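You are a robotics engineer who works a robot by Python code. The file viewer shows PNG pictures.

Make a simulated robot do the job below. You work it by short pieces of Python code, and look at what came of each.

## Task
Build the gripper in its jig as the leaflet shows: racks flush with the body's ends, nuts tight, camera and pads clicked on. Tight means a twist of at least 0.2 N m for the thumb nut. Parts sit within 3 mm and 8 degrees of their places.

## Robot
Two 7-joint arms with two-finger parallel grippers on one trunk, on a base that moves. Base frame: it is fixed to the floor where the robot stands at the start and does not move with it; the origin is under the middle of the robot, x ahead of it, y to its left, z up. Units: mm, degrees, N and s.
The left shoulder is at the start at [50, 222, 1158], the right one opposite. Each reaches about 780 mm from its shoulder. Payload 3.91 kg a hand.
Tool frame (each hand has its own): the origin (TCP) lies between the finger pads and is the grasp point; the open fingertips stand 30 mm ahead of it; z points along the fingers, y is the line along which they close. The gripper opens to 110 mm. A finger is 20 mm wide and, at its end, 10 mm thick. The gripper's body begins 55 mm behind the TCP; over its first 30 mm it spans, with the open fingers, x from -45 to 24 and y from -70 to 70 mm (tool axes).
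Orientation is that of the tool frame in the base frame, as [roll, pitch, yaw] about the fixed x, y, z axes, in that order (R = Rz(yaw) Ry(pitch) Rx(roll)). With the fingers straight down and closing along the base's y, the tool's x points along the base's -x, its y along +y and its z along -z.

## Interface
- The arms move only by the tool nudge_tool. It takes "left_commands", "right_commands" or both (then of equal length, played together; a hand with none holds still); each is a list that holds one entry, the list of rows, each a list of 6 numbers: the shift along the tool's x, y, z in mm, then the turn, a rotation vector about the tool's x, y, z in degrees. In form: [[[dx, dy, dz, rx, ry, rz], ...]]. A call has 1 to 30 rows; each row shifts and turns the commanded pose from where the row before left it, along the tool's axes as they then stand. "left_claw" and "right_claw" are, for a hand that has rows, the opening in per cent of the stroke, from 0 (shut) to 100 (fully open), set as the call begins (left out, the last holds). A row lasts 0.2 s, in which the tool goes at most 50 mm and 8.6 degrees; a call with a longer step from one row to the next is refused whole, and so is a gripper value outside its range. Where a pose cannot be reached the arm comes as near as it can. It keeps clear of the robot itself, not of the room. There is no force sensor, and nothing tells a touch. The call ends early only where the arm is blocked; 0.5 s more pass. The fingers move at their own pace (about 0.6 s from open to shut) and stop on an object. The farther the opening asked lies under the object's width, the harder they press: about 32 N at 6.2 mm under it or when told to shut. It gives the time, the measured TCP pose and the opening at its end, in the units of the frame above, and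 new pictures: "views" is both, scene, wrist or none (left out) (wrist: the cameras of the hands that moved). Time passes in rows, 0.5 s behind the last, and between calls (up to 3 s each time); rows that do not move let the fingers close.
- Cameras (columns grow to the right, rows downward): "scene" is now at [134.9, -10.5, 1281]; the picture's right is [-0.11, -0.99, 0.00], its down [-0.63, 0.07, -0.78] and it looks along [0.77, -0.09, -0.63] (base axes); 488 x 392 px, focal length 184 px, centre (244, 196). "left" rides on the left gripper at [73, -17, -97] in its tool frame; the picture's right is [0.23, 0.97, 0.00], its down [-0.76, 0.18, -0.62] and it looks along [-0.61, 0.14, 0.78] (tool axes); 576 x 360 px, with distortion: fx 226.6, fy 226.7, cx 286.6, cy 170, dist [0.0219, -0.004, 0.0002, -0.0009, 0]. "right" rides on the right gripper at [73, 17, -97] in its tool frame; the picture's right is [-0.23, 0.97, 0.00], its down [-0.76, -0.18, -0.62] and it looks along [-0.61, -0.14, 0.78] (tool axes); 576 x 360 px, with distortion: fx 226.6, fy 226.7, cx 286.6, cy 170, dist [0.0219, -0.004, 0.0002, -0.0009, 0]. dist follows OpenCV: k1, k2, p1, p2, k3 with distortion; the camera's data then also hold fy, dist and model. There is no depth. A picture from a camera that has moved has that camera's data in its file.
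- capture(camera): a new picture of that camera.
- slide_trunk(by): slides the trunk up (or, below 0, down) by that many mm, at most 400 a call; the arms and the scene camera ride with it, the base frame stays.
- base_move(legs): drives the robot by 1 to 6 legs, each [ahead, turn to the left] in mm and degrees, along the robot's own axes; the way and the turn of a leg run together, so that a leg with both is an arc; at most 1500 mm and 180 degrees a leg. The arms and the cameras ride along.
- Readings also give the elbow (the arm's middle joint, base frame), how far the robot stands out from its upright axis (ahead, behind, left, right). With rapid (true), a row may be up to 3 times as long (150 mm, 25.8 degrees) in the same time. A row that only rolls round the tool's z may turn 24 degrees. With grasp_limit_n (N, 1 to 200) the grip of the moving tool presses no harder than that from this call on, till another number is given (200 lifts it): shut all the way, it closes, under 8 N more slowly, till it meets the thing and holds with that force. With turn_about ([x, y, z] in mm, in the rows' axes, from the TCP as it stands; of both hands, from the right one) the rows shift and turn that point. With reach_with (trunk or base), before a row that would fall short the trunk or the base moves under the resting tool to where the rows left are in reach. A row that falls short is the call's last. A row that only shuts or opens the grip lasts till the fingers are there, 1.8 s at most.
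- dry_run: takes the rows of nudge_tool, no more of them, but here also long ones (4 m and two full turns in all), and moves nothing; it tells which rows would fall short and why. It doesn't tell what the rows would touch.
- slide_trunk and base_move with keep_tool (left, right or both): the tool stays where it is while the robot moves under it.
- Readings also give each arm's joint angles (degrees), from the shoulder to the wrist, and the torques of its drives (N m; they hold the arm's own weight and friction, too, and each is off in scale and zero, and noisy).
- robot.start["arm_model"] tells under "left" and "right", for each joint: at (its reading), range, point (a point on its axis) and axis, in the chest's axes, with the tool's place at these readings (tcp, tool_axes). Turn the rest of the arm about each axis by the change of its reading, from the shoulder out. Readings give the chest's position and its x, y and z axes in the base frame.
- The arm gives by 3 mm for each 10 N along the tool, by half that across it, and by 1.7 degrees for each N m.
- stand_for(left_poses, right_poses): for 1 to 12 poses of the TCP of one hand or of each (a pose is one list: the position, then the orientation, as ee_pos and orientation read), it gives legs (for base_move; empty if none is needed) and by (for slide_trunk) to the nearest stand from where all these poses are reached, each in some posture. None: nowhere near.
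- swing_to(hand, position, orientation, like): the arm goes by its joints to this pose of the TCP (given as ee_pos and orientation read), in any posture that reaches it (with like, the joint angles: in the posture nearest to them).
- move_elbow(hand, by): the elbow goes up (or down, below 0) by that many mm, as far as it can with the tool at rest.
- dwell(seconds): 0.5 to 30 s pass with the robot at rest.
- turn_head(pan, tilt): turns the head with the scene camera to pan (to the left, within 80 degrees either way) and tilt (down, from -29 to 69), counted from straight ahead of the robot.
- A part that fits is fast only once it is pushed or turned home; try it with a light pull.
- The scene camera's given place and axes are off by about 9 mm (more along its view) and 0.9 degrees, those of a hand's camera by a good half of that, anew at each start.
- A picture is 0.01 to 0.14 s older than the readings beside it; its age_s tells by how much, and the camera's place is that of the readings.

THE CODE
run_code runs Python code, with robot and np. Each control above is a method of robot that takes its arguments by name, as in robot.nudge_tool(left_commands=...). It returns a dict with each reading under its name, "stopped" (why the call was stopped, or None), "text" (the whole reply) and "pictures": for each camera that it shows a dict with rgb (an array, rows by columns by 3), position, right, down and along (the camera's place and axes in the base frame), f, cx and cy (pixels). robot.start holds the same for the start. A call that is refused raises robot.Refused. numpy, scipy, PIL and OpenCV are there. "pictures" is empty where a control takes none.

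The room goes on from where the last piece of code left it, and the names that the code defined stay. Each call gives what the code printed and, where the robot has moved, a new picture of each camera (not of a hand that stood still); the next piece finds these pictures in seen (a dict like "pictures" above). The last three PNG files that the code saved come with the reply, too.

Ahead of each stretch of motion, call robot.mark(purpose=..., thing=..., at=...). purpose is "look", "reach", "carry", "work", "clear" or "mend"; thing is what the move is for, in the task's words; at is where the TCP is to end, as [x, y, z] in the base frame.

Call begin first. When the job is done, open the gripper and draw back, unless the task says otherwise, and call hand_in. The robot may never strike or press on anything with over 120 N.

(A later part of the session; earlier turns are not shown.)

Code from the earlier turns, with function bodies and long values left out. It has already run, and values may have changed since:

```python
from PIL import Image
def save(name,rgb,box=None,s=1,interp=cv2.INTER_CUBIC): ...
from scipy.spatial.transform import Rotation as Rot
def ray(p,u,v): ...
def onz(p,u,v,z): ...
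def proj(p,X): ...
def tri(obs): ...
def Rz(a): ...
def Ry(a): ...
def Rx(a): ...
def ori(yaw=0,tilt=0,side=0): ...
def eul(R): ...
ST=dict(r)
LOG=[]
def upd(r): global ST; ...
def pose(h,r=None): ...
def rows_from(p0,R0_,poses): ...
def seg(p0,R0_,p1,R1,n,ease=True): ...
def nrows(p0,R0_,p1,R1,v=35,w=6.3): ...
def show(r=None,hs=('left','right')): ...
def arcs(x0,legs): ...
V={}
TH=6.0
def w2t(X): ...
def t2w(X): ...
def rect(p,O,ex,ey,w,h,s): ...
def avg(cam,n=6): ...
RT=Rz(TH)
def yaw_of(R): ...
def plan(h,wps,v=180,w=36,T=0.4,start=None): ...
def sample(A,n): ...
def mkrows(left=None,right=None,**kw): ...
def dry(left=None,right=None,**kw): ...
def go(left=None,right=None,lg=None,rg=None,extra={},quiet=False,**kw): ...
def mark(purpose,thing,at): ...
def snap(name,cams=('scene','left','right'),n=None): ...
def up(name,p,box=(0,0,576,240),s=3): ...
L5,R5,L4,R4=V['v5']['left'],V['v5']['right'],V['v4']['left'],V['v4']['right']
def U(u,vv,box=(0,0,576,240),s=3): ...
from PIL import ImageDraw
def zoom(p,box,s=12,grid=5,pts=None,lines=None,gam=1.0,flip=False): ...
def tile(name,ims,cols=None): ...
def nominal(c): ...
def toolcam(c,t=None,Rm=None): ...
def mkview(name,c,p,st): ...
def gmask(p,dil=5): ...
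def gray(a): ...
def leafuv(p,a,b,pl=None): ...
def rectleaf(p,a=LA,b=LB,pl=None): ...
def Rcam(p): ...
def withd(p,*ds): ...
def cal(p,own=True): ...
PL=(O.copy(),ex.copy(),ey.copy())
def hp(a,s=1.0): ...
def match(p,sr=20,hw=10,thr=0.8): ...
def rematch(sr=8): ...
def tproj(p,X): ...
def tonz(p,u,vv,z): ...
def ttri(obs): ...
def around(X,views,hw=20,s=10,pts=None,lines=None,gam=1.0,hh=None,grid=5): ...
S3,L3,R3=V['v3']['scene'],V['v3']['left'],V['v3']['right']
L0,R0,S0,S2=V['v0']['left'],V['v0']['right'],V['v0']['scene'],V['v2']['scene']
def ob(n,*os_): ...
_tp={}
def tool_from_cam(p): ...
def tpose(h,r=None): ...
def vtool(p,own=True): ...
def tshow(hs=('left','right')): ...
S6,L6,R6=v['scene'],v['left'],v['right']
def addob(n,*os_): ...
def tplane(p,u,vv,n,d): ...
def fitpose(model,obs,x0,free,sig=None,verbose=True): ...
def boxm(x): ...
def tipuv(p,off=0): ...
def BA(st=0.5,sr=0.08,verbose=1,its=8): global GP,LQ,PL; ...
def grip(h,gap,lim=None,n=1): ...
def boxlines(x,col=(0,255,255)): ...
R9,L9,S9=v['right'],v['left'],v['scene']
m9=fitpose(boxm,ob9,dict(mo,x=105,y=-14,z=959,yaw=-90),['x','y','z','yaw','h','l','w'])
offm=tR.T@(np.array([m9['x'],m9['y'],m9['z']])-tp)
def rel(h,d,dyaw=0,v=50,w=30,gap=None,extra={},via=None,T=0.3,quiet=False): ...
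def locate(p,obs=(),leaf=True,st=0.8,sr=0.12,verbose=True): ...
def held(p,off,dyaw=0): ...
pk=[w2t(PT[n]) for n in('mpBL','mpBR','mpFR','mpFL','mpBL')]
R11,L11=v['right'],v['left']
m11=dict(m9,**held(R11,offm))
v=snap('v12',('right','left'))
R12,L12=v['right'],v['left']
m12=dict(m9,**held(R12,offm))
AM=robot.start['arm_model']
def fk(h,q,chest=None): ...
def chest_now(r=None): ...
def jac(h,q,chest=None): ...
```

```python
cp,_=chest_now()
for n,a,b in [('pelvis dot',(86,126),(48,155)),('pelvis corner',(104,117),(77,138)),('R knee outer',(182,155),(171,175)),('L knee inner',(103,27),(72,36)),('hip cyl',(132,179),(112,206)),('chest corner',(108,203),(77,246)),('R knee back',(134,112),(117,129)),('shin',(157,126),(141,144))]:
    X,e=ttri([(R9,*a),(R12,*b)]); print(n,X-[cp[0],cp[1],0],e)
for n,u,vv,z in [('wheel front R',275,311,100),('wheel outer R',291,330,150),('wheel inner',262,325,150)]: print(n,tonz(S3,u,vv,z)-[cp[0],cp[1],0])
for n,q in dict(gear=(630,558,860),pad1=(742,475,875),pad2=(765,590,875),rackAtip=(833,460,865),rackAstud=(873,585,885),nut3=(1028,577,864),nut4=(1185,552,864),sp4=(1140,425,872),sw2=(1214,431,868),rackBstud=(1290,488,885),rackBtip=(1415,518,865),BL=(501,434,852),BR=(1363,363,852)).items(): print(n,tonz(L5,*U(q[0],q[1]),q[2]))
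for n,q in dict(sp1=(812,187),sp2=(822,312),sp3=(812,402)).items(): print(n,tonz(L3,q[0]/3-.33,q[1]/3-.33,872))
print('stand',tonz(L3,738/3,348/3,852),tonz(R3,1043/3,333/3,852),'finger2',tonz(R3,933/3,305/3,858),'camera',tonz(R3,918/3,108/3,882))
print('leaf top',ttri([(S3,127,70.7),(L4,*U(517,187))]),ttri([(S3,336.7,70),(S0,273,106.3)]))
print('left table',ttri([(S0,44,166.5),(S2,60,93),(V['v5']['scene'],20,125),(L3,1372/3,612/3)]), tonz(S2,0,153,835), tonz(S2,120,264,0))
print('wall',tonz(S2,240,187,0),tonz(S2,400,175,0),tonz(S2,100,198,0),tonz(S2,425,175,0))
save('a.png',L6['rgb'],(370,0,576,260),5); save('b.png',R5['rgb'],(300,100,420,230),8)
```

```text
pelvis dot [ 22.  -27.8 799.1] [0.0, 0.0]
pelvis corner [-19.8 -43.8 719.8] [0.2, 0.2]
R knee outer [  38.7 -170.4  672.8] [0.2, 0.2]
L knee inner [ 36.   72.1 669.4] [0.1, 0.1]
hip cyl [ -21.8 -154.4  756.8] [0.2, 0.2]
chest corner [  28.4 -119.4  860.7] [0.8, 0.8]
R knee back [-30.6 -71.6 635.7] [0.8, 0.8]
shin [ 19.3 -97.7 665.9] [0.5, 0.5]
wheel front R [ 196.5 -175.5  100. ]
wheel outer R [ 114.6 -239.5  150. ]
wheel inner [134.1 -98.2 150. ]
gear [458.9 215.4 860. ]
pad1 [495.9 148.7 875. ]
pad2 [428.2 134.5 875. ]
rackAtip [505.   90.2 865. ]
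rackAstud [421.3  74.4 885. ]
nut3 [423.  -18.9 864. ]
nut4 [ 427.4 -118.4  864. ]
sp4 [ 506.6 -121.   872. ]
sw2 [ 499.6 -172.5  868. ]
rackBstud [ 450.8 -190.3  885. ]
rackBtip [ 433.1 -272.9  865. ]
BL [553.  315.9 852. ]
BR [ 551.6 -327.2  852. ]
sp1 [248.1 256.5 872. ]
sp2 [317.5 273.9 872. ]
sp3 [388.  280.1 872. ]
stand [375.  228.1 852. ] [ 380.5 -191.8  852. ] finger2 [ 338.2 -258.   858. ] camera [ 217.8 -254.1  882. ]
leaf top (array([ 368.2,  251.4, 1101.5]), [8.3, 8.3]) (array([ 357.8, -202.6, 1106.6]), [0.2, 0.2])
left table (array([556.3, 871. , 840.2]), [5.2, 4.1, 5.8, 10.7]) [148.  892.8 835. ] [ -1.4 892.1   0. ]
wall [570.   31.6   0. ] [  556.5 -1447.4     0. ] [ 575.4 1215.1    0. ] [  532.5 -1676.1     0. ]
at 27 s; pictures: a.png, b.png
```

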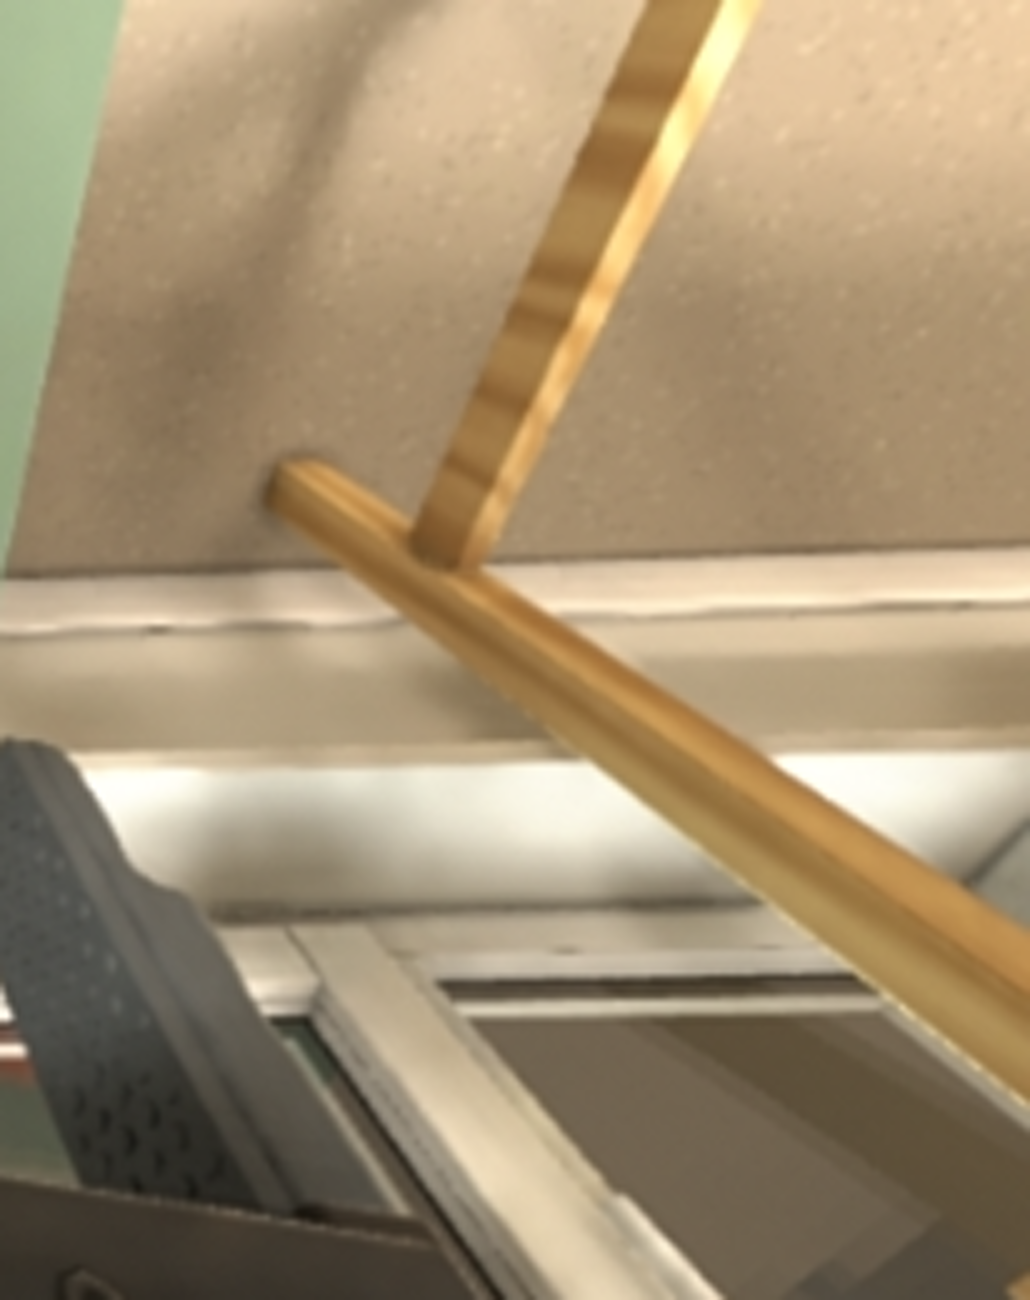

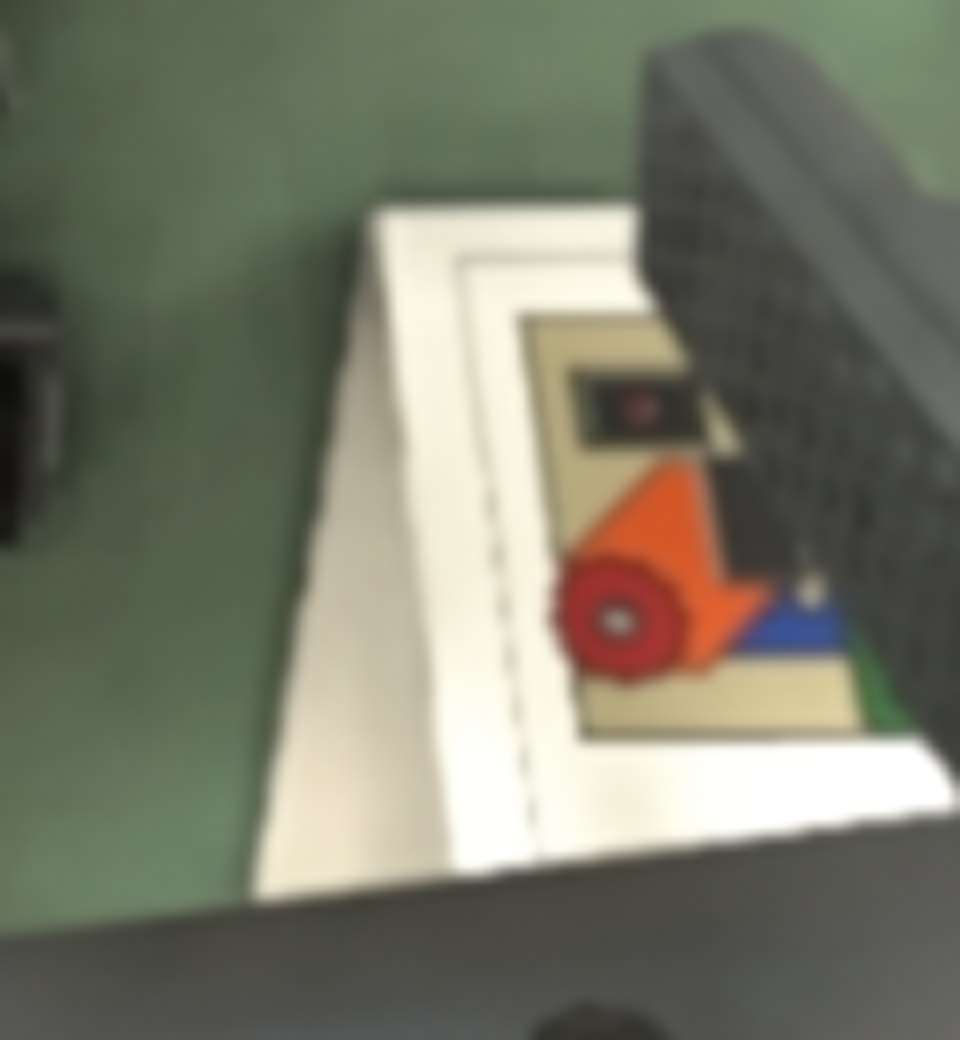

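```python
LIM={h:np.array(AM[h]['range']) for h in AM}
_A={h:(np.array([np.array(a)/np.linalg.norm(a) for a in AM[h]['axis']]),np.array(AM[h]['point']),np.array(AM[h]['at']),np.array(AM[h]['tcp']),np.array(AM[h]['tool_axes']).T) for h in AM}
def _rod(a,t):
    K=np.array([[0,-a[2],a[1]],[a[2],0,-a[0]],[-a[1],a[0],0]]); return np.eye(3)+np.sin(t)*K+(1-np.cos(t))*K@K
def fk(h,q,chest=None):
    A,Pp,at,tc,ta=_A[h]; R=np.eye(3); t=np.zeros(3); pts=np.zeros((7,3));ax=np.zeros((7,3)); dq=np.radians(np.array(q)-at)
    for i in range(7):
        pts[i]=R@Pp[i]+t; ax[i]=R@A[i]; Ri=_rod(A[i],dq[i]); t=t+R@(Pp[i]-Ri@Pp[i]); R=R@Ri
    cp,cR=chest or chest_now()
    return cp+cR@(R@tc+t), cR@R@ta, pts@cR.T+cp, ax@cR.T
def swivel(pts):
    s,e,w=pts[1],pts[3],pts[5]; u=(w-s)/np.linalg.norm(w-s); o=(e-s)-u*((e-s)@u); upv=np.array([0,0,1.])-u*u[2]; upv/=np.linalg.norm(upv)
    return np.degrees(np.arcsin(np.clip(o@upv/np.linalg.norm(o),-1,1)))
def ik(h,q,p1,R1,chest=None,sw=None,it=40):
    q=np.array(q,float); chest=chest or chest_now()
    for _ in range(it):
        p,R,pts,ax=fk(h,q,chest); e=np.r_[(p1-p)/300,Rot.from_matrix(R1@R.T).as_rotvec()]
        J=np.r_[np.cross(ax,p-pts).T/300,ax.T]; ee=e
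        if sw is not None:
            s0=swivel(pts); g=np.array([(swivel(fk(h,q+0.1*np.eye(7)[i],chest)[2])-s0)/0.1 for i in range(4)]+[0,0,0]); J=np.r_[J,[g*.3]]; ee=np.r_[e,np.radians(sw-s0)*.3]
        if np.linalg.norm(ee)<3e-4: break
        dq=np.degrees(J.T@np.linalg.solve(J@J.T+1e-4*np.eye(len(J)),ee)); dq*=min(1,15/abs(dq).max())
        q=np.clip(q+dq,LIM[h][:,0],LIM[h][:,1])
    return q,np.linalg.norm(e[:3])*300,np.degrees(np.linalg.norm(e[3:]))
def simpath(h,A,q,chest=None,sw=None,step=5):
    out=[]
    for b in list(A[::step])+[A[-1]]:
        q,ep,er=ik(h,q,b[:3],Rot.from_quat(b[3:]).as_matrix(),chest,sw); out.append((q,ep,er))
    return out
for a,b in zip(LOG[1:-1],LOG[2:]):
    for h in('left','right'):
        ch=chest_now(b); p0,R0_=fk(h,a[h+'_joint angles'],ch)[:2]; p1,R1,pts,_=fk(h,b[h+'_joint angles'],ch)
        if np.linalg.norm(p1-p0)<20: continue
        q=simpath(h,plan(h,[(p1,R1)],start=(p0,R0_)),a[h+'_joint angles'],ch)[-1][0]
        print(h,b['time_s'],'dq',q-b[h+'_joint angles'],'swivel before %.1f after %.1f sim %.1f'%(swivel(fk(h,a[h+'_joint angles'],ch)[2]),swivel(pts),swivel(fk(h,q,ch)[2])))
```

```text
left 10.9 dq [ 0.5 -0.  -0.6  0.   0.4 -0.4 -0.1] swivel before -3.8 after 6.9 sim 7.4
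right 10.9 dq [ 0.9  0.  -1.   0.   0.2 -0.3 -0. ] swivel before -10.1 after -5.8 sim -5.4
left 12.8 dq [  2.8   0.2 -12.3  -0.   12.2  -2.9   0.2] swivel before 6.9 after -4.3 sim 8.3
right 12.8 dq [-0.7 -0.   0.8  0.  -0.1  0.3  0. ] swivel before -5.8 after -1.2 sim -1.5
left 15.7 dq [-13.   -0.6  14.4   0.   -2.4   6.2   1.4] swivel before -4.3 after 1.6 sim -5.3
right 15.7 dq [ 0.4 -0.  -0.5  0.   0.1 -0.2  0. ] swivel before -1.2 after 1.3 sim 1.5
right 17.2 dq [ 1.2 -0.  -1.2 -0.   0.  -0.1  0. ] swivel before 1.3 after 2.6 sim 2.7
right 18.3 dq [ 0.4 -0.  -0.4 -0.   0.  -0.   0. ] swivel before 2.6 after 4.5 sim 4.6
right 23.3 dq [-7.1 -0.3  6.5  0.  -3.8  6.9  0.3] swivel before 4.5 after 3.1 sim -4.8
right 24.8 dq [ 0.2 -0.  -0.1  0.   0.1 -0.1  0. ] swivel before 3.1 after 2.9 sim 3.0
at 27 s; pictures: none, as the robot has not moved
```

```python
ZT=852.0
LB0=np.array([180.,0,ZT]); LD=np.array([0.5,0,0.866]); LN=np.array([0.866,0,-0.5]); LY=(-204,240); LLEN=322
def d_leaf(X):
    X=np.atleast_2d(X); r=X-LB0; a=r@LD; n=r@LN-1.5; y=X[:,1]
    da=np.maximum(0,np.maximum(-a,a-LLEN)); dy=np.maximum(0,np.maximum(LY[0]-y,y-LY[1])); return np.sqrt(da**2+dy**2+n**2)-2
def tool_pts(h,p,R,gap=110):
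    sg=1 if h=='left' else -1; g=gap/2
    P_=[(x,y,z,0) for x in(-45,24) for y in(-max(62,g+18),0,max(62,g+18)) for z in(-55,-85,-115)]+[(0,s*(g+7),z,13) for s in(-1,1) for z in(20,-10,-40)]+[(82,-19*sg,-108,30),(60,-12*sg,-125,22),(0,0,-140,42)]
    P_=np.array(P_,float); return p+P_[:,:3]@R.T,P_[:,3]
def clearance(h,q,chest=None,gap=50):
    p,R,pts,_=fk(h,q,chest); s,e,w=pts[1],pts[3],pts[5]; t=np.linspace(0,1,9)[:,None]
    X=np.r_[s+(e-s)*t,e+(w-e)*t]; r=np.r_[np.linspace(65,55,9),[60,50,42,38,38,38,38,42,46]]
    Xt,rt=tool_pts(h,p,R,gap)
    return (d_leaf(X)-r).min(),(d_leaf(Xt)-rt).min(),(568-np.r_[X,Xt][:,0]-np.r_[r,rt]).min()
def chest_at(x,y,hd,z=1157): return np.array([x,y,z]),Rz(hd)
def foot_clear(x,y,hd,front=185,hw=200,rear=293):
    R=Rz(hd)[:2,:2]; out=[]
    def d(pts,f,w):
        l=(np.array(pts,float)-[x,y])@R; dx=np.maximum(l[:,0]-f,-rear-l[:,0]); dy=abs(l[:,1])-w
        return np.where((dx>0)&(dy>0),np.hypot(dx,dy),np.maximum(dx,dy)).min()
    legs=[(xx,s*287) for xx in np.linspace(10,420,22) for s in(-1,1)]
    top=[(-5,yy) for yy in np.linspace(-325,319,33)]+[(xx,yy) for xx in np.linspace(-5,553,29) for yy in(-325,319)]
    lt=[(xx,872) for xx in np.linspace(-30,556,30)]+[(-30,yy) for yy in np.linspace(872,1500,30)]
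    return min(d(legs,front,hw)-22,d(top,85,180)),d(lt,front,hw)
QS={'left':np.array([100,50,-90,100,-85,90,-90.]),'right':np.array([90,50,-90,100,-90,90,-90.])}
def geo(h,ch,W,sw):
    s=ch[0]+ch[1]@[50,222*(1 if h=='left' else -1),0]; d=np.linalg.norm(W-s)
    if d>583 or d<195: return None
    u=(W-s)/d; a=(298**2-289**2+d*d)/(2*d); ro=np.sqrt(298**2-a*a); upv=np.array([0,0,1.])-u*u[2]; upv/=np.linalg.norm(upv); o=np.cross(upv,u)*(1 if h=='left' else -1)
    e=s+u*a+ro*(o*np.cos(np.radians(sw))+upv*np.sin(np.radians(sw))); t=np.linspace(0,1,9)[:,None]
    X=np.r_[s+(e-s)*t,e+(W-e)*t]; r=np.r_[np.linspace(65,55,9),[60,50,42,38,38,38,38,42,46]]
    return d,(d_leaf(X)-r).min(),(568-X[:,0]-r).min()
PART=dict(gear=(459,215),sp3=(388,280),sp2=(317,274),sp1=(248,256),rackA=(455,81),pad1=(496,149),pad2=(428,134),nut1=(70,263),nut2=(113,245),f1=(60,200),jig=(104,-4),jigR=(104,-75),jigL=(104,65),
   sw2=(500,-172),sp4=(507,-121),sw1=(42,-251),rackB=(444,-222),nut3=(423,-19),nut4=(427,-118),cover=(90,-180),camera=(218,-254),f2=(345,-262))
def evalstand(h,x,y,hd,names,z=1157,sw=5):
    ch=chest_at(x,y,hd,z); out={}
    for n in names:
        gs=[geo(h,ch,np.array([*PART[n],zz]),sw) for zz in((1075,1150) if n[:3]!='jig' else (1110,1190))]
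        out[n]=None if any(g is None for g in gs) else (max(g[0] for g in gs),min(g[1] for g in gs),min(g[2] for g in gs))
    return out
def search(h,names,sws=(5,30),top=6,dmax=565):
    sg=1 if h=='left' else -1; res=[]
    for hd in range(0,121,10):
        for x in range(-260,200,20):
            for y in range(0,640,20):
                fc=foot_clear(x,sg*y,-sg*hd)
                if fc[0]<15 or fc[0]>130 or fc[1]<30: continue
                for sw in sws:
                    o=evalstand(h,x,sg*y,-sg*hd,names,1157,sw)
                    if any(v_ is None for v_ in o.values()): break
                    a=np.array(list(o.values())); res.append((round(min(a[:,1].min(),a[:,2].min(),dmax+25-a[:,0].max()),0),x,sg*y,-sg*hd,sw,np.round([a[:,0].max(),a[:,1].min(),a[:,2].min(),*fc]).tolist()))
    res.sort(reverse=True); print(h,names)
    for sw in sws:
        for r_ in [r_ for r_ in res if r_[4]==sw][:top]: print('  ',r_)
search('left',['gear','jig'])
search('left',['gear','sp3','sp1','rackA','pad1','pad2','nut1','jig','jigL'],top=4)
search('right',['sw2','sp4','sw1','jig','jigL'],top=4)
search('right',['rackB','nut3','nut4','cover','camera','f2','jig','jigL'],top=4)
```

```text
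left ['gear', 'jig']
   (np.float64(59.0), -180, 480, -70, 5, [518.0, 59.0, 63.0, 39.0, 79.0])
   (np.float64(57.0), -180, 440, -60, 5, [520.0, 57.0, 63.0, 21.0, 146.0])
   (np.float64(56.0), -140, 460, -60, 5, [534.0, 60.0, 63.0, 18.0, 102.0])
   (np.float64(55.0), -140, 500, -70, 5, [535.0, 57.0, 63.0, 44.0, 36.0])
   (np.float64(55.0), -200, 500, -80, 5, [518.0, 55.0, 63.0, 39.0, 54.0])
   (np.float64(54.0), -160, 500, -70, 5, [536.0, 63.0, 63.0, 51.0, 51.0])
   (np.float64(63.0), -120, 540, -90, 30, [496.0, 68.0, 63.0, 46.0, 39.0])
   (np.float64(63.0), -120, 520, -90, 30, [476.0, 65.0, 63.0, 26.0, 59.0])
   (np.float64(63.0), -120, 500, -80, 30, [496.0, 67.0, 63.0, 25.0, 49.0])
   (np.float64(63.0), -120, 480, -70, 30, [515.0, 69.0, 63.0, 19.0, 48.0])
   (np.float64(63.0), -140, 540, -90, 30, [497.0, 65.0, 63.0, 46.0, 39.0])
   (np.float64(63.0), -140, 520, -90, 30, [477.0, 65.0, 63.0, 26.0, 59.0])
left ['gear', 'sp3', 'sp1', 'rackA', 'pad1', 'pad2', 'nut1', 'jig', 'jigL']
   (np.float64(3.0), -140, 540, -90, 5, [560.0, 3.0, 26.0, 46.0, 39.0])
   (np.float64(2.0), -120, 480, -70, 5, [558.0, 2.0, 26.0, 19.0, 48.0])
   (np.float64(1.0), -140, 560, -100, 5, [555.0, 1.0, 26.0, 34.0, 33.0])
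   (np.float64(0.0), -140, 500, -80, 5, [556.0, 0.0, 26.0, 29.0, 49.0])
   (np.float64(8.0), -40, 540, -90, 30, [502.0, 8.0, 26.0, 46.0, 39.0])
   (np.float64(8.0), -40, 520, -90, 30, [483.0, 8.0, 26.0, 26.0, 59.0])
   (np.float64(8.0), -60, 540, -90, 30, [510.0, 8.0, 26.0, 46.0, 39.0])
   (np.float64(8.0), -60, 520, -90, 30, [494.0, 8.0, 26.0, 26.0, 59.0])
right ['sw2', 'sp4', 'sw1', 'jig', 'jigL']
   (np.float64(15.0), -80, -620, 110, 5, [564.0, 22.0, 15.0, 69.0, 1250.0])
   (np.float64(15.0), -100, -580, 100, 5, [559.0, 19.0, 15.0, 54.0, 1235.0])
   (np.float64(15.0), -100, -600, 110, 5, [553.0, 18.0, 15.0, 49.0, 1230.0])
   (np.float64(15.0), -100, -620, 120, 5, [565.0, 24.0, 15.0, 56.0, 1232.0])
   (np.float64(15.0), 20, -600, 120, 30, [520.0, 42.0, 15.0, 31.0, 1212.0])
   (np.float64(15.0), 20, -620, 120, 30, [539.0, 41.0, 15.0, 51.0, 1232.0])
   (np.float64(15.0), 0, -580, 110, 30, [531.0, 40.0, 15.0, 29.0, 1210.0])
   (np.float64(15.0), 0, -600, 120, 30, [517.0, 46.0, 15.0, 31.0, 1212.0])
right ['rackB', 'nut3', 'nut4', 'cover', 'camera', 'f2', 'jig', 'jigL']
   (np.float64(8.0), -60, -520, 80, 5, [580.0, 8.0, 43.0, 35.0, 1191.0])
   (np.float64(8.0), -60, -560, 90, 5, [580.0, 8.0, 48.0, 66.0, 1247.0])
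   (np.float64(7.0), -40, -600, 100, 5, [583.0, 10.0, 40.0, 74.0, 1255.0])
   (np.float64(4.0), -40, -620, 110, 5, [566.0, 4.0, 59.0, 69.0, 1250.0])
   (np.float64(13.0), 20, -620, 120, 30, [539.0, 13.0, 31.0, 51.0, 1232.0])
   (np.float64(13.0), 0, -580, 110, 30, [531.0, 13.0, 27.0, 29.0, 1210.0])
   (np.float64(13.0), 0, -600, 120, 30, [517.0, 13.0, 52.0, 31.0, 1212.0])
   (np.float64(13.0), 0, -600, 110, 30, [551.0, 13.0, 27.0, 49.0, 1230.0])
at 27 s; pictures: none, as the robot has not moved
```

```python
a,b=np.meshgrid(np.arange(-40,480.,.5),np.arange(-40,340.,.5))
ims=[]
for p in (S3,L4):
    im,ok,_=rectleaf(cal(p),a,b,PL); i=Image.fromarray(im); d=ImageDraw.Draw(i)
    for k in range(-40,480,20): d.line([((k+40)*2,0),((k+40)*2,6)],fill=(255,0,0)); d.text(((k+40)*2,6),str(k),fill=(255,0,0))
    for k in range(-40,340,20): d.line([(0,(k+40)*2),(6,(k+40)*2)],fill=(255,0,0)); d.text((8,(k+40)*2-4),str(k),fill=(255,0,0))
    ims.append(i)
tile('a.png',ims,1)
def lpt(a,b): return w2t(PL[0]+a*PL[1]+b*PL[2])
print(lpt(0,0),lpt(440,0),lpt(0,310),lpt(440,310))
```

```text
[ 337.2  233.3 1120.2] [ 340.  -206.6 1119.1] [182.  233.  851.9] [ 184.8 -207.   850.8]
at 27 s; pictures: a.png
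```

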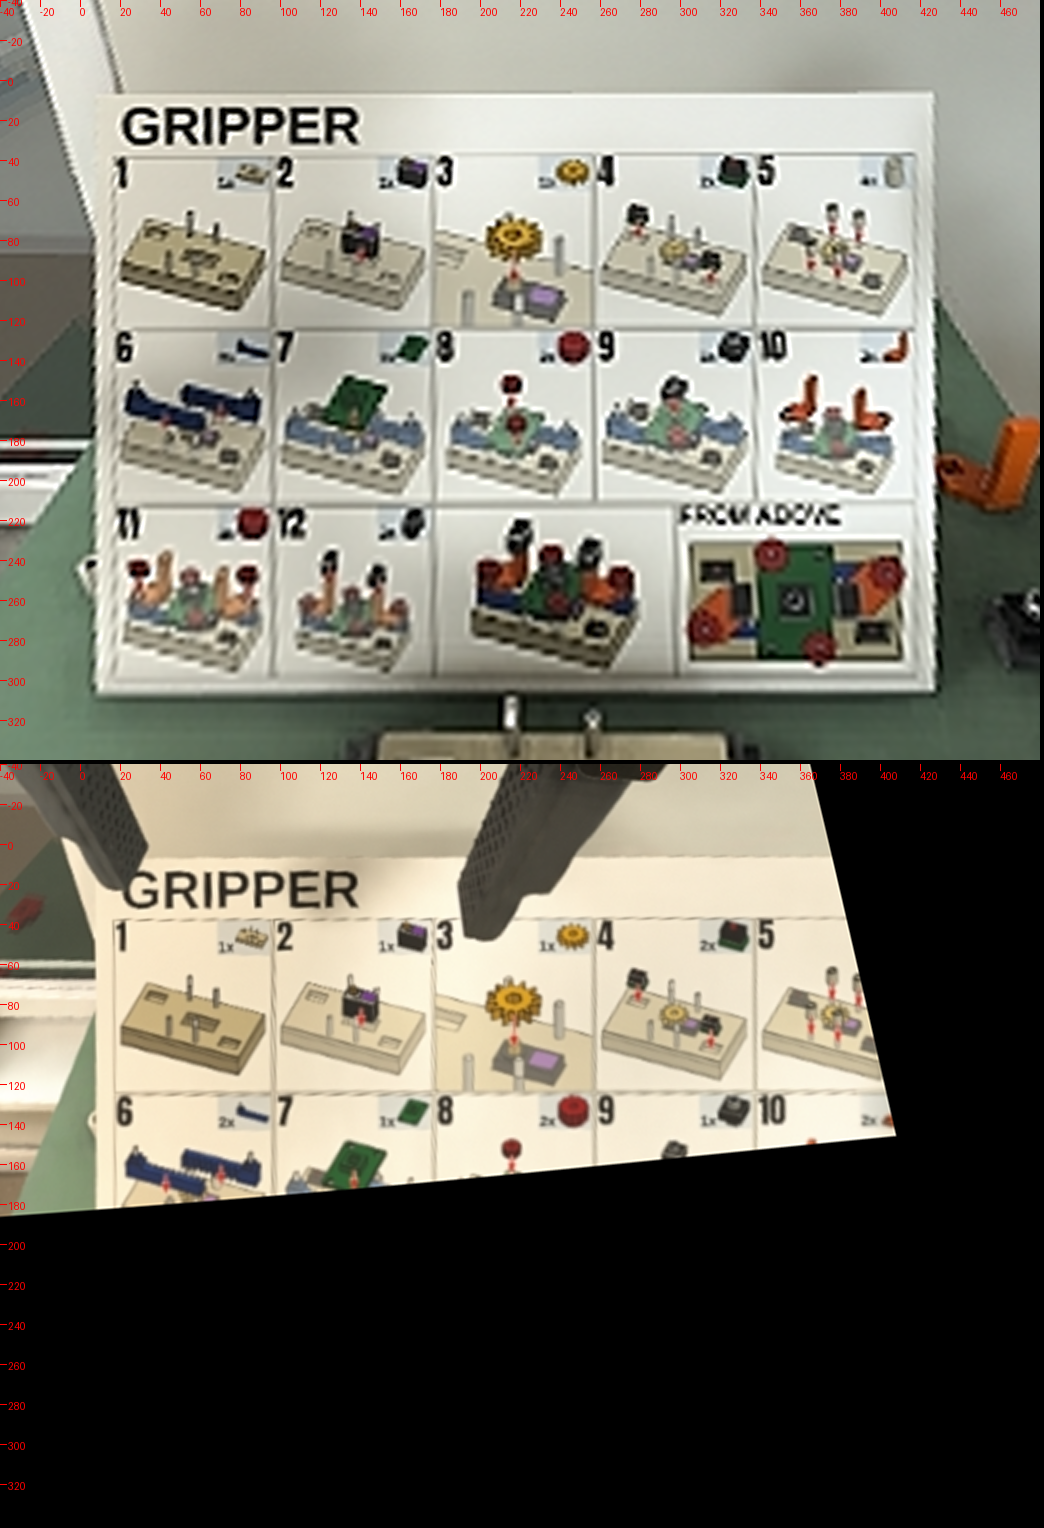

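```python
LB0=np.array([183.5,0,851.]); LY=(-195,227); LLEN=305
def foot_clear(x,y,hd,front=185,hw=190,rear=293):
    R=Rz(hd)[:2,:2]
    def d(pts,f,w,rr=40):
        l=(pts-[x,y])@R; dx=np.maximum(l[:,0]-f,-rear-l[:,0])+rr; dy=abs(l[:,1])-w+rr
        return (np.where((dx>0)&(dy>0),np.hypot(dx,dy),np.maximum(dx,dy))-rr).min()
    return min(d(_legs,front,hw)-22,d(_top,85,180)),d(_lt,front,hw)
_legs=np.array([(xx,s*287) for xx in np.linspace(10,420,22) for s in(-1,1)]); _top=np.array([(-5,yy) for yy in np.linspace(-325,319,33)]+[(xx,yy) for xx in np.linspace(-5,553,29) for yy in(-325,319)])
_lt=np.array([(xx,872) for xx in np.linspace(-30,556,30)]+[(-30,yy) for yy in np.linspace(872,1500,30)])
def evalstand(h,x,y,hd,names,z=1157,sw=5):
    ch=chest_at(x,y,hd,z); out={}
    for n in names:
        px,py=PART[n]
        gs=[geo(h,ch,np.array(W),sw) for W in(([px,py,1075],[max(px,450) if px>400 else px,py,1130]) if n[:3]!='jig' else ([px,py,1110],[px,py,1190]))]
        out[n]=None if any(g is None for g in gs) else (max(g[0] for g in gs),min(g[1] for g in gs),min(g[2] for g in gs))
    return out
def search(h,names,opts=((1157,5),(1157,30),(1235,5),(1235,35)),top=3,dmax=565,hmax=120):
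    sg=1 if h=='left' else -1; res=[]
    for hd in range(30,hmax+1,10):
        for x in range(-240,160,20):
            for y in range(300,660,20):
                fc=foot_clear(x,sg*y,-sg*hd)
                if fc[0]<15 or fc[0]>110 or fc[1]<30: continue
                for z,sw in opts:
                    o=evalstand(h,x,sg*y,-sg*hd,names,z,sw)
                    if any(v_ is None for v_ in o.values()): continue
                    a=np.array(list(o.values())); res.append((int(min(a[:,1].min(),a[:,2].min()+10,dmax+25-a[:,0].max())),x,sg*y,-sg*hd,z,sw,np.round([a[:,0].max(),a[:,1].min(),a[:,2].min(),*fc]).tolist()))
    res.sort(reverse=True); print(h,names)
    for op in opts:
        for r_ in [r_ for r_ in res if r_[4:6]==op][:top]: print('  ',r_)
search('left',['gear','sp3','sp1','rackA','pad1','pad2','nut1','jig','jigL'],hmax=90)
search('left',['gear','sp3','sp1','pad1','pad2','nut1','jig','jigL'],hmax=70,top=2)
search('right',['sw2','sp4','sw1','rackB','nut3','nut4','cover','camera','f2','jig','jigL'])
```

```text
left ['gear', 'sp3', 'sp1', 'rackA', 'pad1', 'pad2', 'nut1', 'jig', 'jigL']
   (16, -100, 500, -70, 1157, 5, [562.0, 17.0, 26.0, 31.0, 44.0])
   (13, -120, 480, -70, 1157, 5, [558.0, 14.0, 26.0, 19.0, 69.0])
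   (12, -120, 520, -80, 1157, 5, [558.0, 13.0, 26.0, 45.0, 37.0])
   (16, -20, 540, -90, 1157, 30, [506.0, 17.0, 17.0, 46.0, 39.0])
   (16, -20, 520, -80, 1157, 30, [526.0, 17.0, 13.0, 28.0, 37.0])
   (16, -20, 520, -90, 1157, 30, [486.0, 17.0, 16.0, 26.0, 59.0])
   (16, -60, 500, -70, 1235, 5, [557.0, 17.0, 26.0, 17.0, 43.0])
   (16, -80, 520, -80, 1235, 5, [551.0, 17.0, 26.0, 38.0, 37.0])
   (16, -80, 500, -70, 1235, 5, [567.0, 17.0, 26.0, 24.0, 43.0])
   (16, -20, 540, -90, 1235, 35, [519.0, 17.0, 12.0, 46.0, 39.0])
   (16, -20, 520, -80, 1235, 35, [538.0, 17.0, 9.0, 28.0, 37.0])
   (16, -40, 540, -90, 1235, 35, [517.0, 17.0, 26.0, 46.0, 39.0])
left ['gear', 'sp3', 'sp1', 'pad1', 'pad2', 'nut1', 'jig', 'jigL']
   (16, -100, 500, -60, 1157, 5, [574.0, 17.0, 26.0, 32.0, 62.0])
   (16, -100, 500, -70, 1157, 5, [537.0, 17.0, 26.0, 31.0, 44.0])
   (16, -60, 500, -70, 1157, 30, [539.0, 17.0, 26.0, 17.0, 43.0])
   (16, -80, 500, -70, 1157, 30, [537.0, 17.0, 26.0, 24.0, 43.0])
   (16, -60, 500, -70, 1235, 5, [551.0, 17.0, 26.0, 17.0, 43.0])
   (16, -80, 500, -70, 1235, 5, [549.0, 17.0, 26.0, 24.0, 43.0])
   (16, -60, 500, -70, 1235, 35, [551.0, 17.0, 26.0, 17.0, 43.0])
   (16, -80, 500, -70, 1235, 35, [549.0, 17.0, 26.0, 24.0, 43.0])
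right ['sw2', 'sp4', 'sw1', 'rackB', 'nut3', 'nut4', 'cover', 'camera', 'f2', 'jig', 'jigL']
   (8, -60, -560, 90, 1157, 5, [580.0, 8.0, 15.0, 66.0, 1247.0])
   (5, -40, -600, 100, 1157, 5, [583.0, 6.0, 15.0, 82.0, 1263.0])
   (4, -60, -520, 80, 1157, 5, [580.0, 5.0, 15.0, 35.0, 1193.0])
   (21, 40, -620, 120, 1157, 30, [543.0, 21.0, 11.0, 71.0, 1251.0])
   (21, 40, -640, 120, 1157, 30, [562.0, 21.0, 12.0, 91.0, 1271.0])
   (21, 20, -600, 120, 1157, 30, [520.0, 21.0, 15.0, 51.0, 1231.0])
   (14, -60, -540, 90, 1235, 5, [572.0, 14.0, 15.0, 46.0, 1227.0])
   (12, -40, -580, 100, 1235, 5, [575.0, 13.0, 15.0, 62.0, 1243.0])
   (10, -20, -620, 110, 1235, 5, [580.0, 15.0, 15.0, 83.0, 1264.0])
   (21, 20, -580, 120, 1235, 35, [513.0, 21.0, 15.0, 31.0, 1211.0])
   (21, 20, -600, 120, 1235, 35, [532.0, 21.0, 15.0, 51.0, 1231.0])
   (21, 20, -620, 120, 1235, 35, [552.0, 21.0, 15.0, 71.0, 1251.0])
at 27 s; pictures: none, as the robot has not moved
```

```python
def base_now():
    b=ST['robot x, y, heading']; p=w2t([b[0],b[1],0]); return np.array([p[0],p[1],b[2]-TH])
def trace(x0,legs,n=12):
    out=[];x=np.array(x0,float)
    for s,a in legs:
        out+=[arcs(x,[[s*t,a*t]]) for t in np.linspace(0,1,n+1)[1:]]; x=out[-1]
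    return np.array(out)
def pathclear(x0,legs,n=12): return np.array([foot_clear(*q) for q in trace(x0,legs,n)])
from scipy.optimize import minimize
def planbase(x0,goal,inits,margin=22):
    best=None
    for l0 in inits:
        l0=np.array(l0,float); sc=np.array([300.,60]); 
        cost=lambda z:(lambda L:np.sum(np.sqrt(L[:,0]**2+(L[:,1]*3.5)**2+25))/500)(z.reshape(-1,2)*sc)
        cons=[{'type':'eq','fun':lambda z:(arcs(x0,z.reshape(-1,2)*sc)-goal)/[100,100,20]},{'type':'ineq','fun':lambda z:(pathclear(x0,z.reshape(-1,2)*sc,8).ravel()-margin)/100}]
        s=minimize(cost,(l0/sc).ravel(),method='SLSQP',constraints=cons,bounds=[(-4.5,4.5),(-2.9,2.9)]*len(l0),options=dict(maxiter=80,eps=1e-4))
        L=s.x.reshape(-1,2)*sc; err=np.abs(arcs(x0,L)-goal).max(); c=pathclear(x0,L,30).min(0)
        print(np.round(L).tolist(),'cost %.2f err %.1f'%(s.fun,err),c)
        if err<1.5 and c.min()>margin-8 and (best is None or s.fun<best[0]): best=(s.fun,L)
    return None if best is None else [[float(round(a,1)),float(round(b,1))] for a,b in best[1]]
STL=np.array([-100,500,-70.])
legsL=planbase(base_now(),STL,[[[-200,70],[700,0],[100,-140]],[[-150,-40],[-600,-40],[350,10]],[[-100,-70],[-600,0],[150,0]],[[-200,-50],[-500,20],[400,-40]],[[-200,-60],[-400,30],[300,0],[100,-40]]])
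print(legsL); print(trace(base_now(),legsL,4))
```

```text
[[-42.0, 91.0], [513.0, -6.0], [156.0, -155.0]] cost 2.80 err 0.0 [19.8 44.4]
[[-23.0, -82.0], [-183.0, -8.0], [-156.0, 20.0]] cost 1.29 err 158.5 [ 19.2 251.8]
[[-741.0, -173.0], [-172.0, 57.0], [94.0, 47.0]] cost 2.82 err 8.3 [14.6 -4.6]
[[-220.0, -117.0], [-417.0, 22.0], [260.0, 25.0]] cost 2.33 err 201.4 [-66.3  37.1]
[[-611.0, -144.0], [-868.0, 41.0], [815.0, -29.0], [304.0, 62.0]] cost 5.73 err 349.7 [  74.7 -188.4]
[[-41.5, 91.0], [512.7, -5.8], [156.2, -155.2]]
[[-212.2   -2.5   22.9]
 [-220.7   -8.3   45.6]
 [-226.3  -17.    68.3]
 [-228.1  -27.1   91.1]
 [-229.   101.1   89.6]
 [-226.6  229.2   88.2]
 [-220.9  357.3   86.8]
 [-212.   485.1   85.3]
 [-196.4  520.1   46.5]
 [-162.3  537.5    7.7]
 [-124.8  529.8  -31.1]
 [-100.4  500.2  -69.9]]
at 27 s; pictures: none, as the robot has not moved
```

```python
def check(h,wps,gap=50,q=None,chest=None,start=None,**kw):
    q=ST[h+'_joint angles'] if q is None else q
    out=simpath(h,plan(h,wps,start=start,**kw),q,chest); Q=np.array([o[0] for o in out]); C=np.array([clearance(h,q_,chest,gap) for q_ in Q])
    mg=np.minimum(Q-LIM[h][:,0],LIM[h][:,1]-Q).min(0)
    print(h,'ik err %.1f %.1f'%(max(o[1] for o in out),max(o[2] for o in out)),'clear arm/tool/wall',C.min(0),'joint margins',np.round(mg),'end q',np.round(Q[-1]),'elbow',fk(h,Q[-1],chest)[2][3])
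    return Q[-1]
def armsweep(legs,qs=None,x0=None):
    T=trace(base_now() if x0 is None else x0,legs,20); z=chest_now()[0][2]
    for h in('left','right'):
        q=(qs or {}).get(h,ST[h+'_joint angles']); C=np.array([clearance(h,q,chest_at(*t,z),ST[h+'_finger_gap']) for t in T])
        pts=np.array([fk(h,q,chest_at(*t,z))[0] for t in T]); el=np.array([fk(h,q,chest_at(*t,z))[2][3] for t in T])
        far=[np.hypot(np.maximum(0,150-X[:,0]),np.maximum(0,940-X[:,1])).min() for X in(pts,el)]
        print(h,'sweep clear arm/tool/wall',C.min(0),'to the other leaflet tcp/elbow',np.round(far),'elbow z',round(el[0,2]),'end tcp',pts[-1])
print('other leaflet',tonz(L0,517,246,840))
p,R=tpose('right')
wp=[(p+[0,0,75],R,120),([95,-110,1080],ori(0,0))]
qr=check('right',wp,gap=32)
legsL=planbase(base_now(),STL,[[[-70,91],[520,-6],[156,-155]]],margin=28)
armsweep(legsL,{'right':qr})
```

```text
other leaflet [348.  951.2 840. ]
right ik err 0.0 0.0 clear arm/tool/wall [150.9  60.2 373.7] joint margins [72. 41. 50. 17. 69. 11. 85.] end q [ 98.  37. -72. 127. -71. 104. -87.] elbow [  90.6 -388.7 1195.2]
[[-48.0, 90.0], [513.0, -3.0], [174.0, -157.0]] cost 2.82 err 0.0 [24.8 44.4]
left sweep clear arm/tool/wall [122.6  34.5  92.8] to the other leaflet tcp/elbow [140.   0.] elbow z 1201 end tcp [ 205.1  277.3 1032.6]
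right sweep clear arm/tool/wall [ 48.8 152.6 229.3] to the other leaflet tcp/elbow [253. 183.] elbow z 1195 end tcp [-100.7  181.2 1079.8]
at 27 s; pictures: none, as the robot has not moved
```

```python
FKB={'left':np.zeros(3),'right':np.array([0,0.4,-0.9])}
def tpose(h,r=None):
    key=(h,ST['time_s'],'f')
    if key not in _tp:
        pc,Rc=tool_from_cam(dict(robot.capture(camera=h)['pictures'][h],cam=h)); pc=w2t(pc); Rc=RT.T@Rc
        pf,Rf=fk(h,ST[h+'_joint angles'])[:2]; pr=w2t(ST[h+'_ee_pos'])
        _tp[key]=(0.5*(pf+FKB[h])+0.3*pc+0.2*(pr+FKB[h]),Rc)
    return _tp[key]
def release(h,gap,relieve,wps,wait=2,other=None,**kw):
    p,R=tpose(h); p1=p+np.array(relieve,float)
    A=plan(h,wps,start=(p,R),**kw); n=max(1,int(np.ceil((len(A)-1)/10)))
    rows=rows_from(p,R,[(p1,R)]*wait)+rows_from(p,R,sample(A,n))
    for i in range(0,len(rows),30):
        r=upd(robot.nudge_tool(**{h+'_commands':[rows[i:i+30]],h+'_claw':gap/1.1}))
        if r['stopped']: print('STOPPED',r['text']); break
    tshow((h,))
mark('clear','the motor',[95,-110,1080])
release('right',30,[0,0,4],wp)
v=snap('v13'); L13=v['left']; locate(L13)
tile('a.png',around([104.5,-10,890],[L13,v['scene']],hw=40,s=10,gam=.8,lines=boxlines(dict(m12,x=104.5,y=-13.95))+[(pk,(255,0,255))]))
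```

```text
right [95.56, -109.33, 1079.66] read [  95.5 -109.4 1080.5] yaw -0.34 z-axis [-0.02, 0.01] gap 30.3 
   q [100.7, 38.2, -75.9, 127.5, -70.4, 101.0, -87.2] tq [9.31, -0.29, 4.9, -1.66, -0.05, 0.02, 0.05] elb [  88.6 -392.1 1209.2]
t 31.5 stopped None base [-202.1   -0.5] 0.1 chest [-202.5   -1.9 1158.4]
('v13', 'left') n 7 corr [0.7 0.4 0.8] [-0.11, -0.0, -0.09] rms 0.06 pts [] tool [109.47, 210.45, 1034.01]
at 32 s; pictures: scene, right, a.png
```

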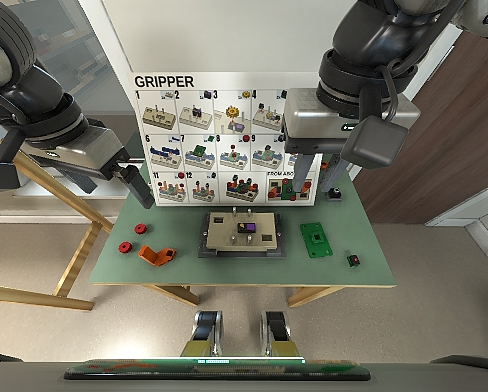

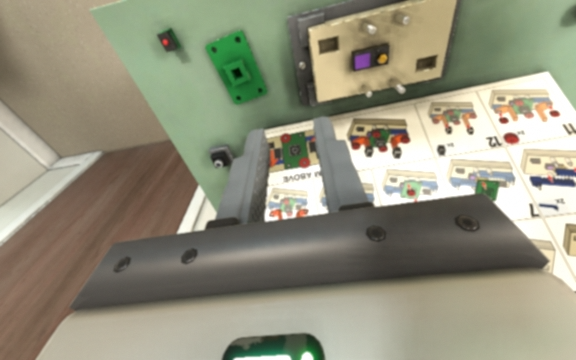

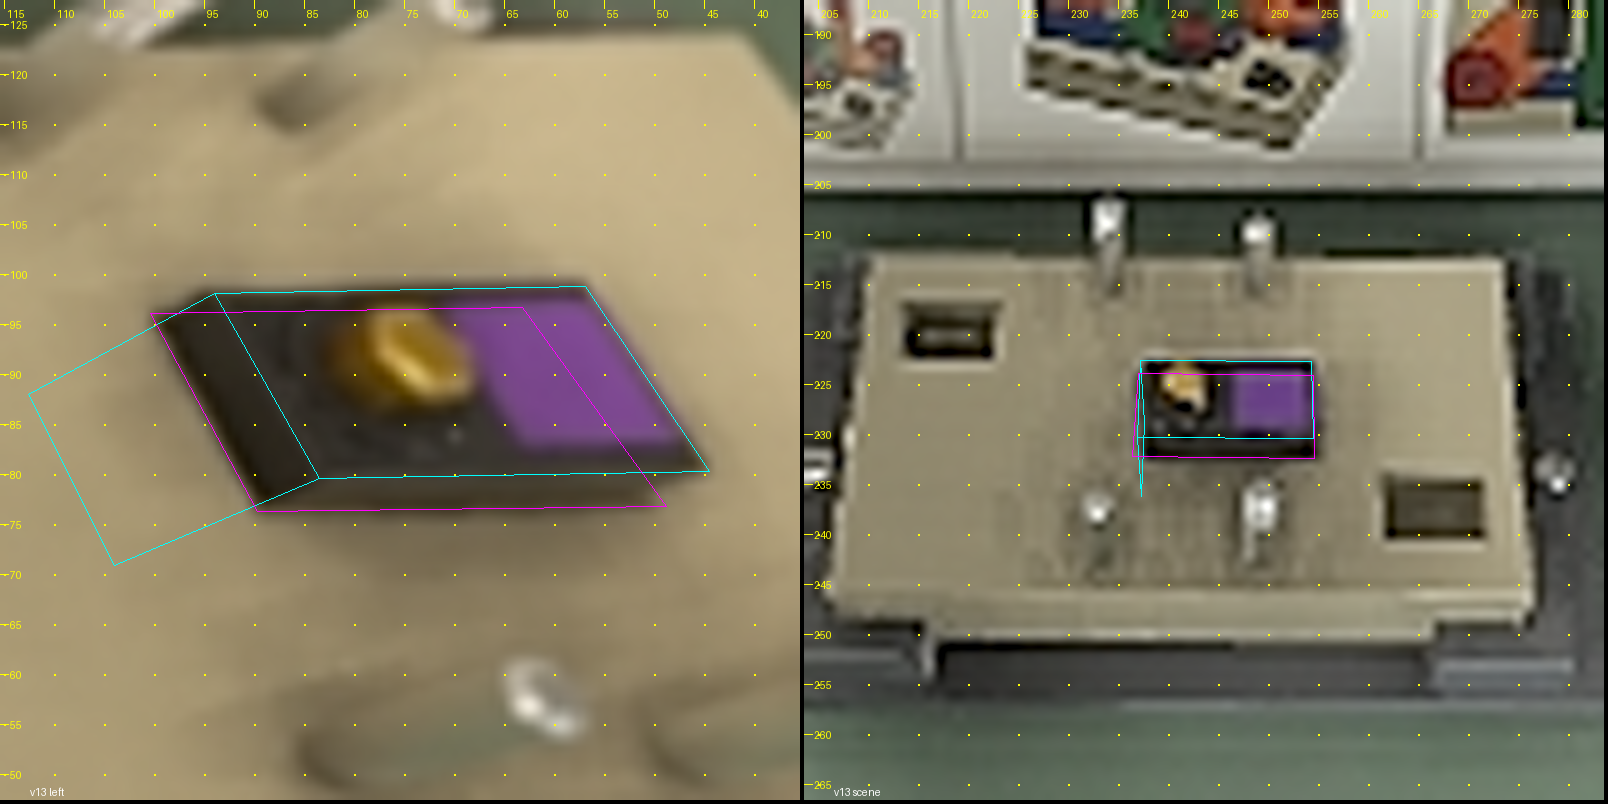

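```python
R13=v['right']; S13=v['scene']; locate(R13); locate(S13)
mark('reach','the gear',[205,277,1033])
r=upd(robot.base_move(legs=legsL[:2])); tshow()
print(base_now(), trace([-202.1,-0.5,0.1],legsL[:2])[-1], ST['stands out'])
save('a.png',r['pictures']['scene']['rgb'],None,2)
```

```text
('v13', 'right') n 35 corr [ 1.2  0.  -0.8] [0.04, -0.02, 0.02] rms 0.18 pts [] tool [95.47, -108.12, 1079.81]
('v13', 'scene') n 111 corr [ 0.1  0.1 -0.1] [-0.01, -0.02, 0.0] rms 0.07 pts [] tool 
left [-444.15, 433.17, 1033.64] read [-443.1  432.9 1032.7] yaw 74.20 z-axis [-0.02, -0.29] gap 109.9 
   q [106.7, 61.9, -93.3, 132.5, -76.3, 93.2, -124.6] tq [7.34, -1.94, 4.48, -1.14, -0.1, -0.09, 0.12] elb [-708.6  321.2 1205.2]
right [-125.24, 416.84, 1081.38] read [-126.2  417.3 1082.1] yaw 89.46 z-axis [-0.0, -0.06] gap 30.3 
   q [100.7, 38.0, -75.7, 127.4, -70.3, 101.1, -87.5] tq [9.89, -0.39, 4.87, -1.86, 0.03, -0.02, 0.01] elb [ 161.5  404.3 1207.5]
t 41.1 stopped stopped in leg 2: the robot was blocked (the scanner: something stands in the base's way); the commanded pose is now the measured one base [-234.4  117.1] 89.5 chest [-235.2  118.4 1159.9]
[-234.4  117.1   89.5] [-223.2  481.3   87.3] [362.0, 293.0, 534.0, 455.0]
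at 41 s; pictures: scene, right, left, a.png
```

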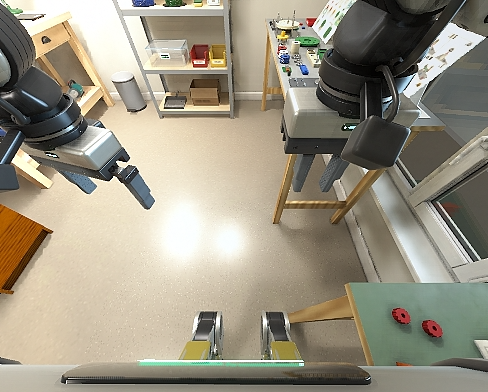

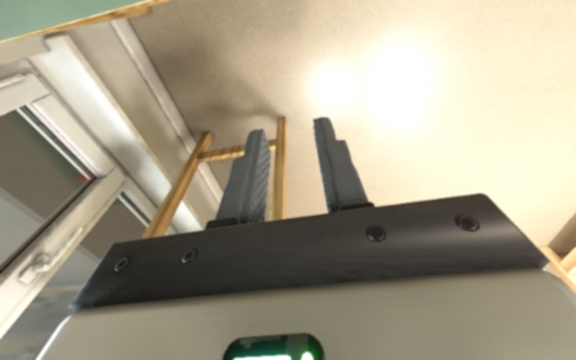

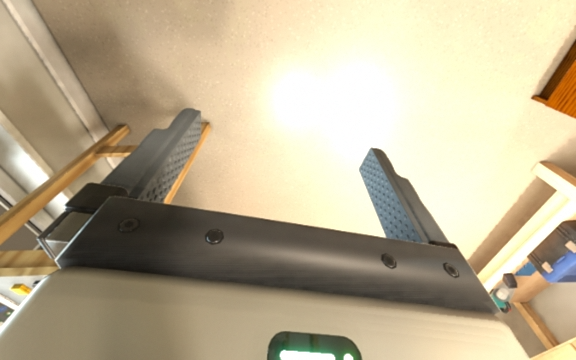

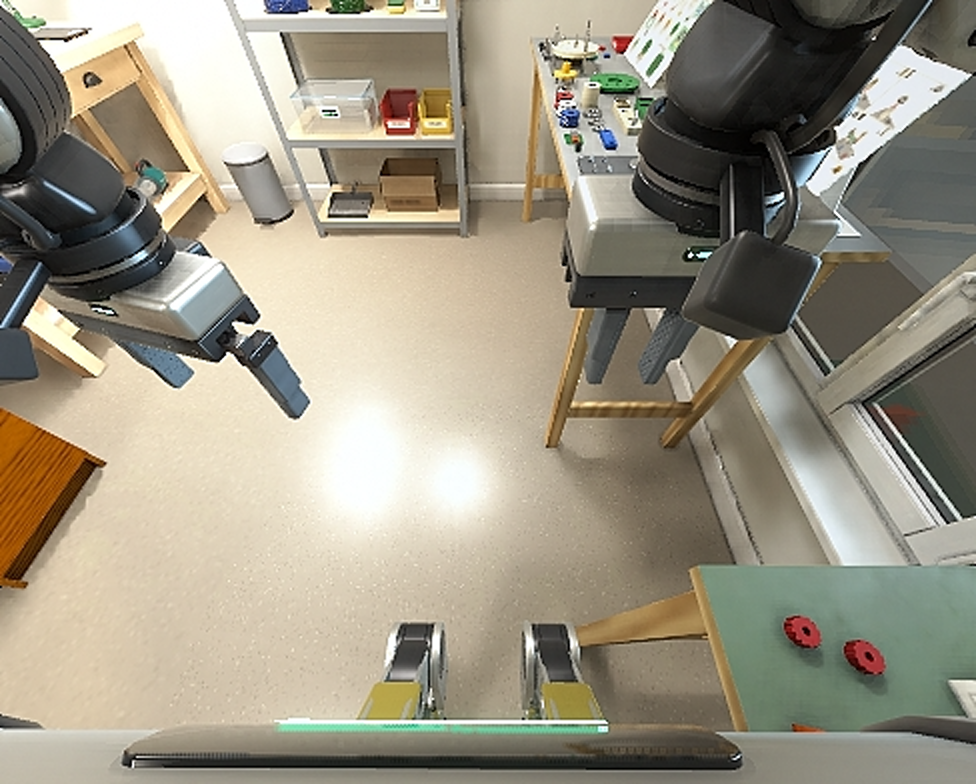

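```python
def r2t(p):
    b=base_now(); return np.array([b[0],b[1],0])+Rz(b[2])@np.array(p,float)
hd=base_now()[2]
wp=[(r2t([290,-210,1080]),ori(hd-90,0)),(r2t([260,-310,1080]),ori(hd-185,0))]
check('right',wp,gap=30); dry(right=wp)
mark('look','the room between the base and the table legs',wp[-1][0])
go(right=wp)
v=snap('v14',('right','scene')); R14=v['right']
zoom(R14,(0,0,576,260),s=3,grid=20).save('a.png')
```

```text
right ik err 0.0 0.0 clear arm/tool/wall [ 18.8 207.  224.2] joint margins [57. 60. 62.  7. 94.  7. 84.] end q [113.  87. -85. 137. -68. 108.  59.] elbow [ 283.8  196.  1174.9]
rows 28 every row is in reach
right [78.19, 374.26, 1080.03] read [  78.9  373.8 1080.1] yaw -95.35 z-axis [-0.09, -0.06] gap 30.3 
   q [110.2, 87.2, -81.5, 136.7, -67.5, 108.4, 58.3] tq [4.25, -2.64, 4.25, -1.6, 0.04, -0.01, 0.01] elb [ 284.8  199.1 1172.2]
t 47.0 stopped None base [-234.4  117.1] 89.5 chest [-235.2  118.2 1158. ]
at 47 s; pictures: scene, right, a.png
```

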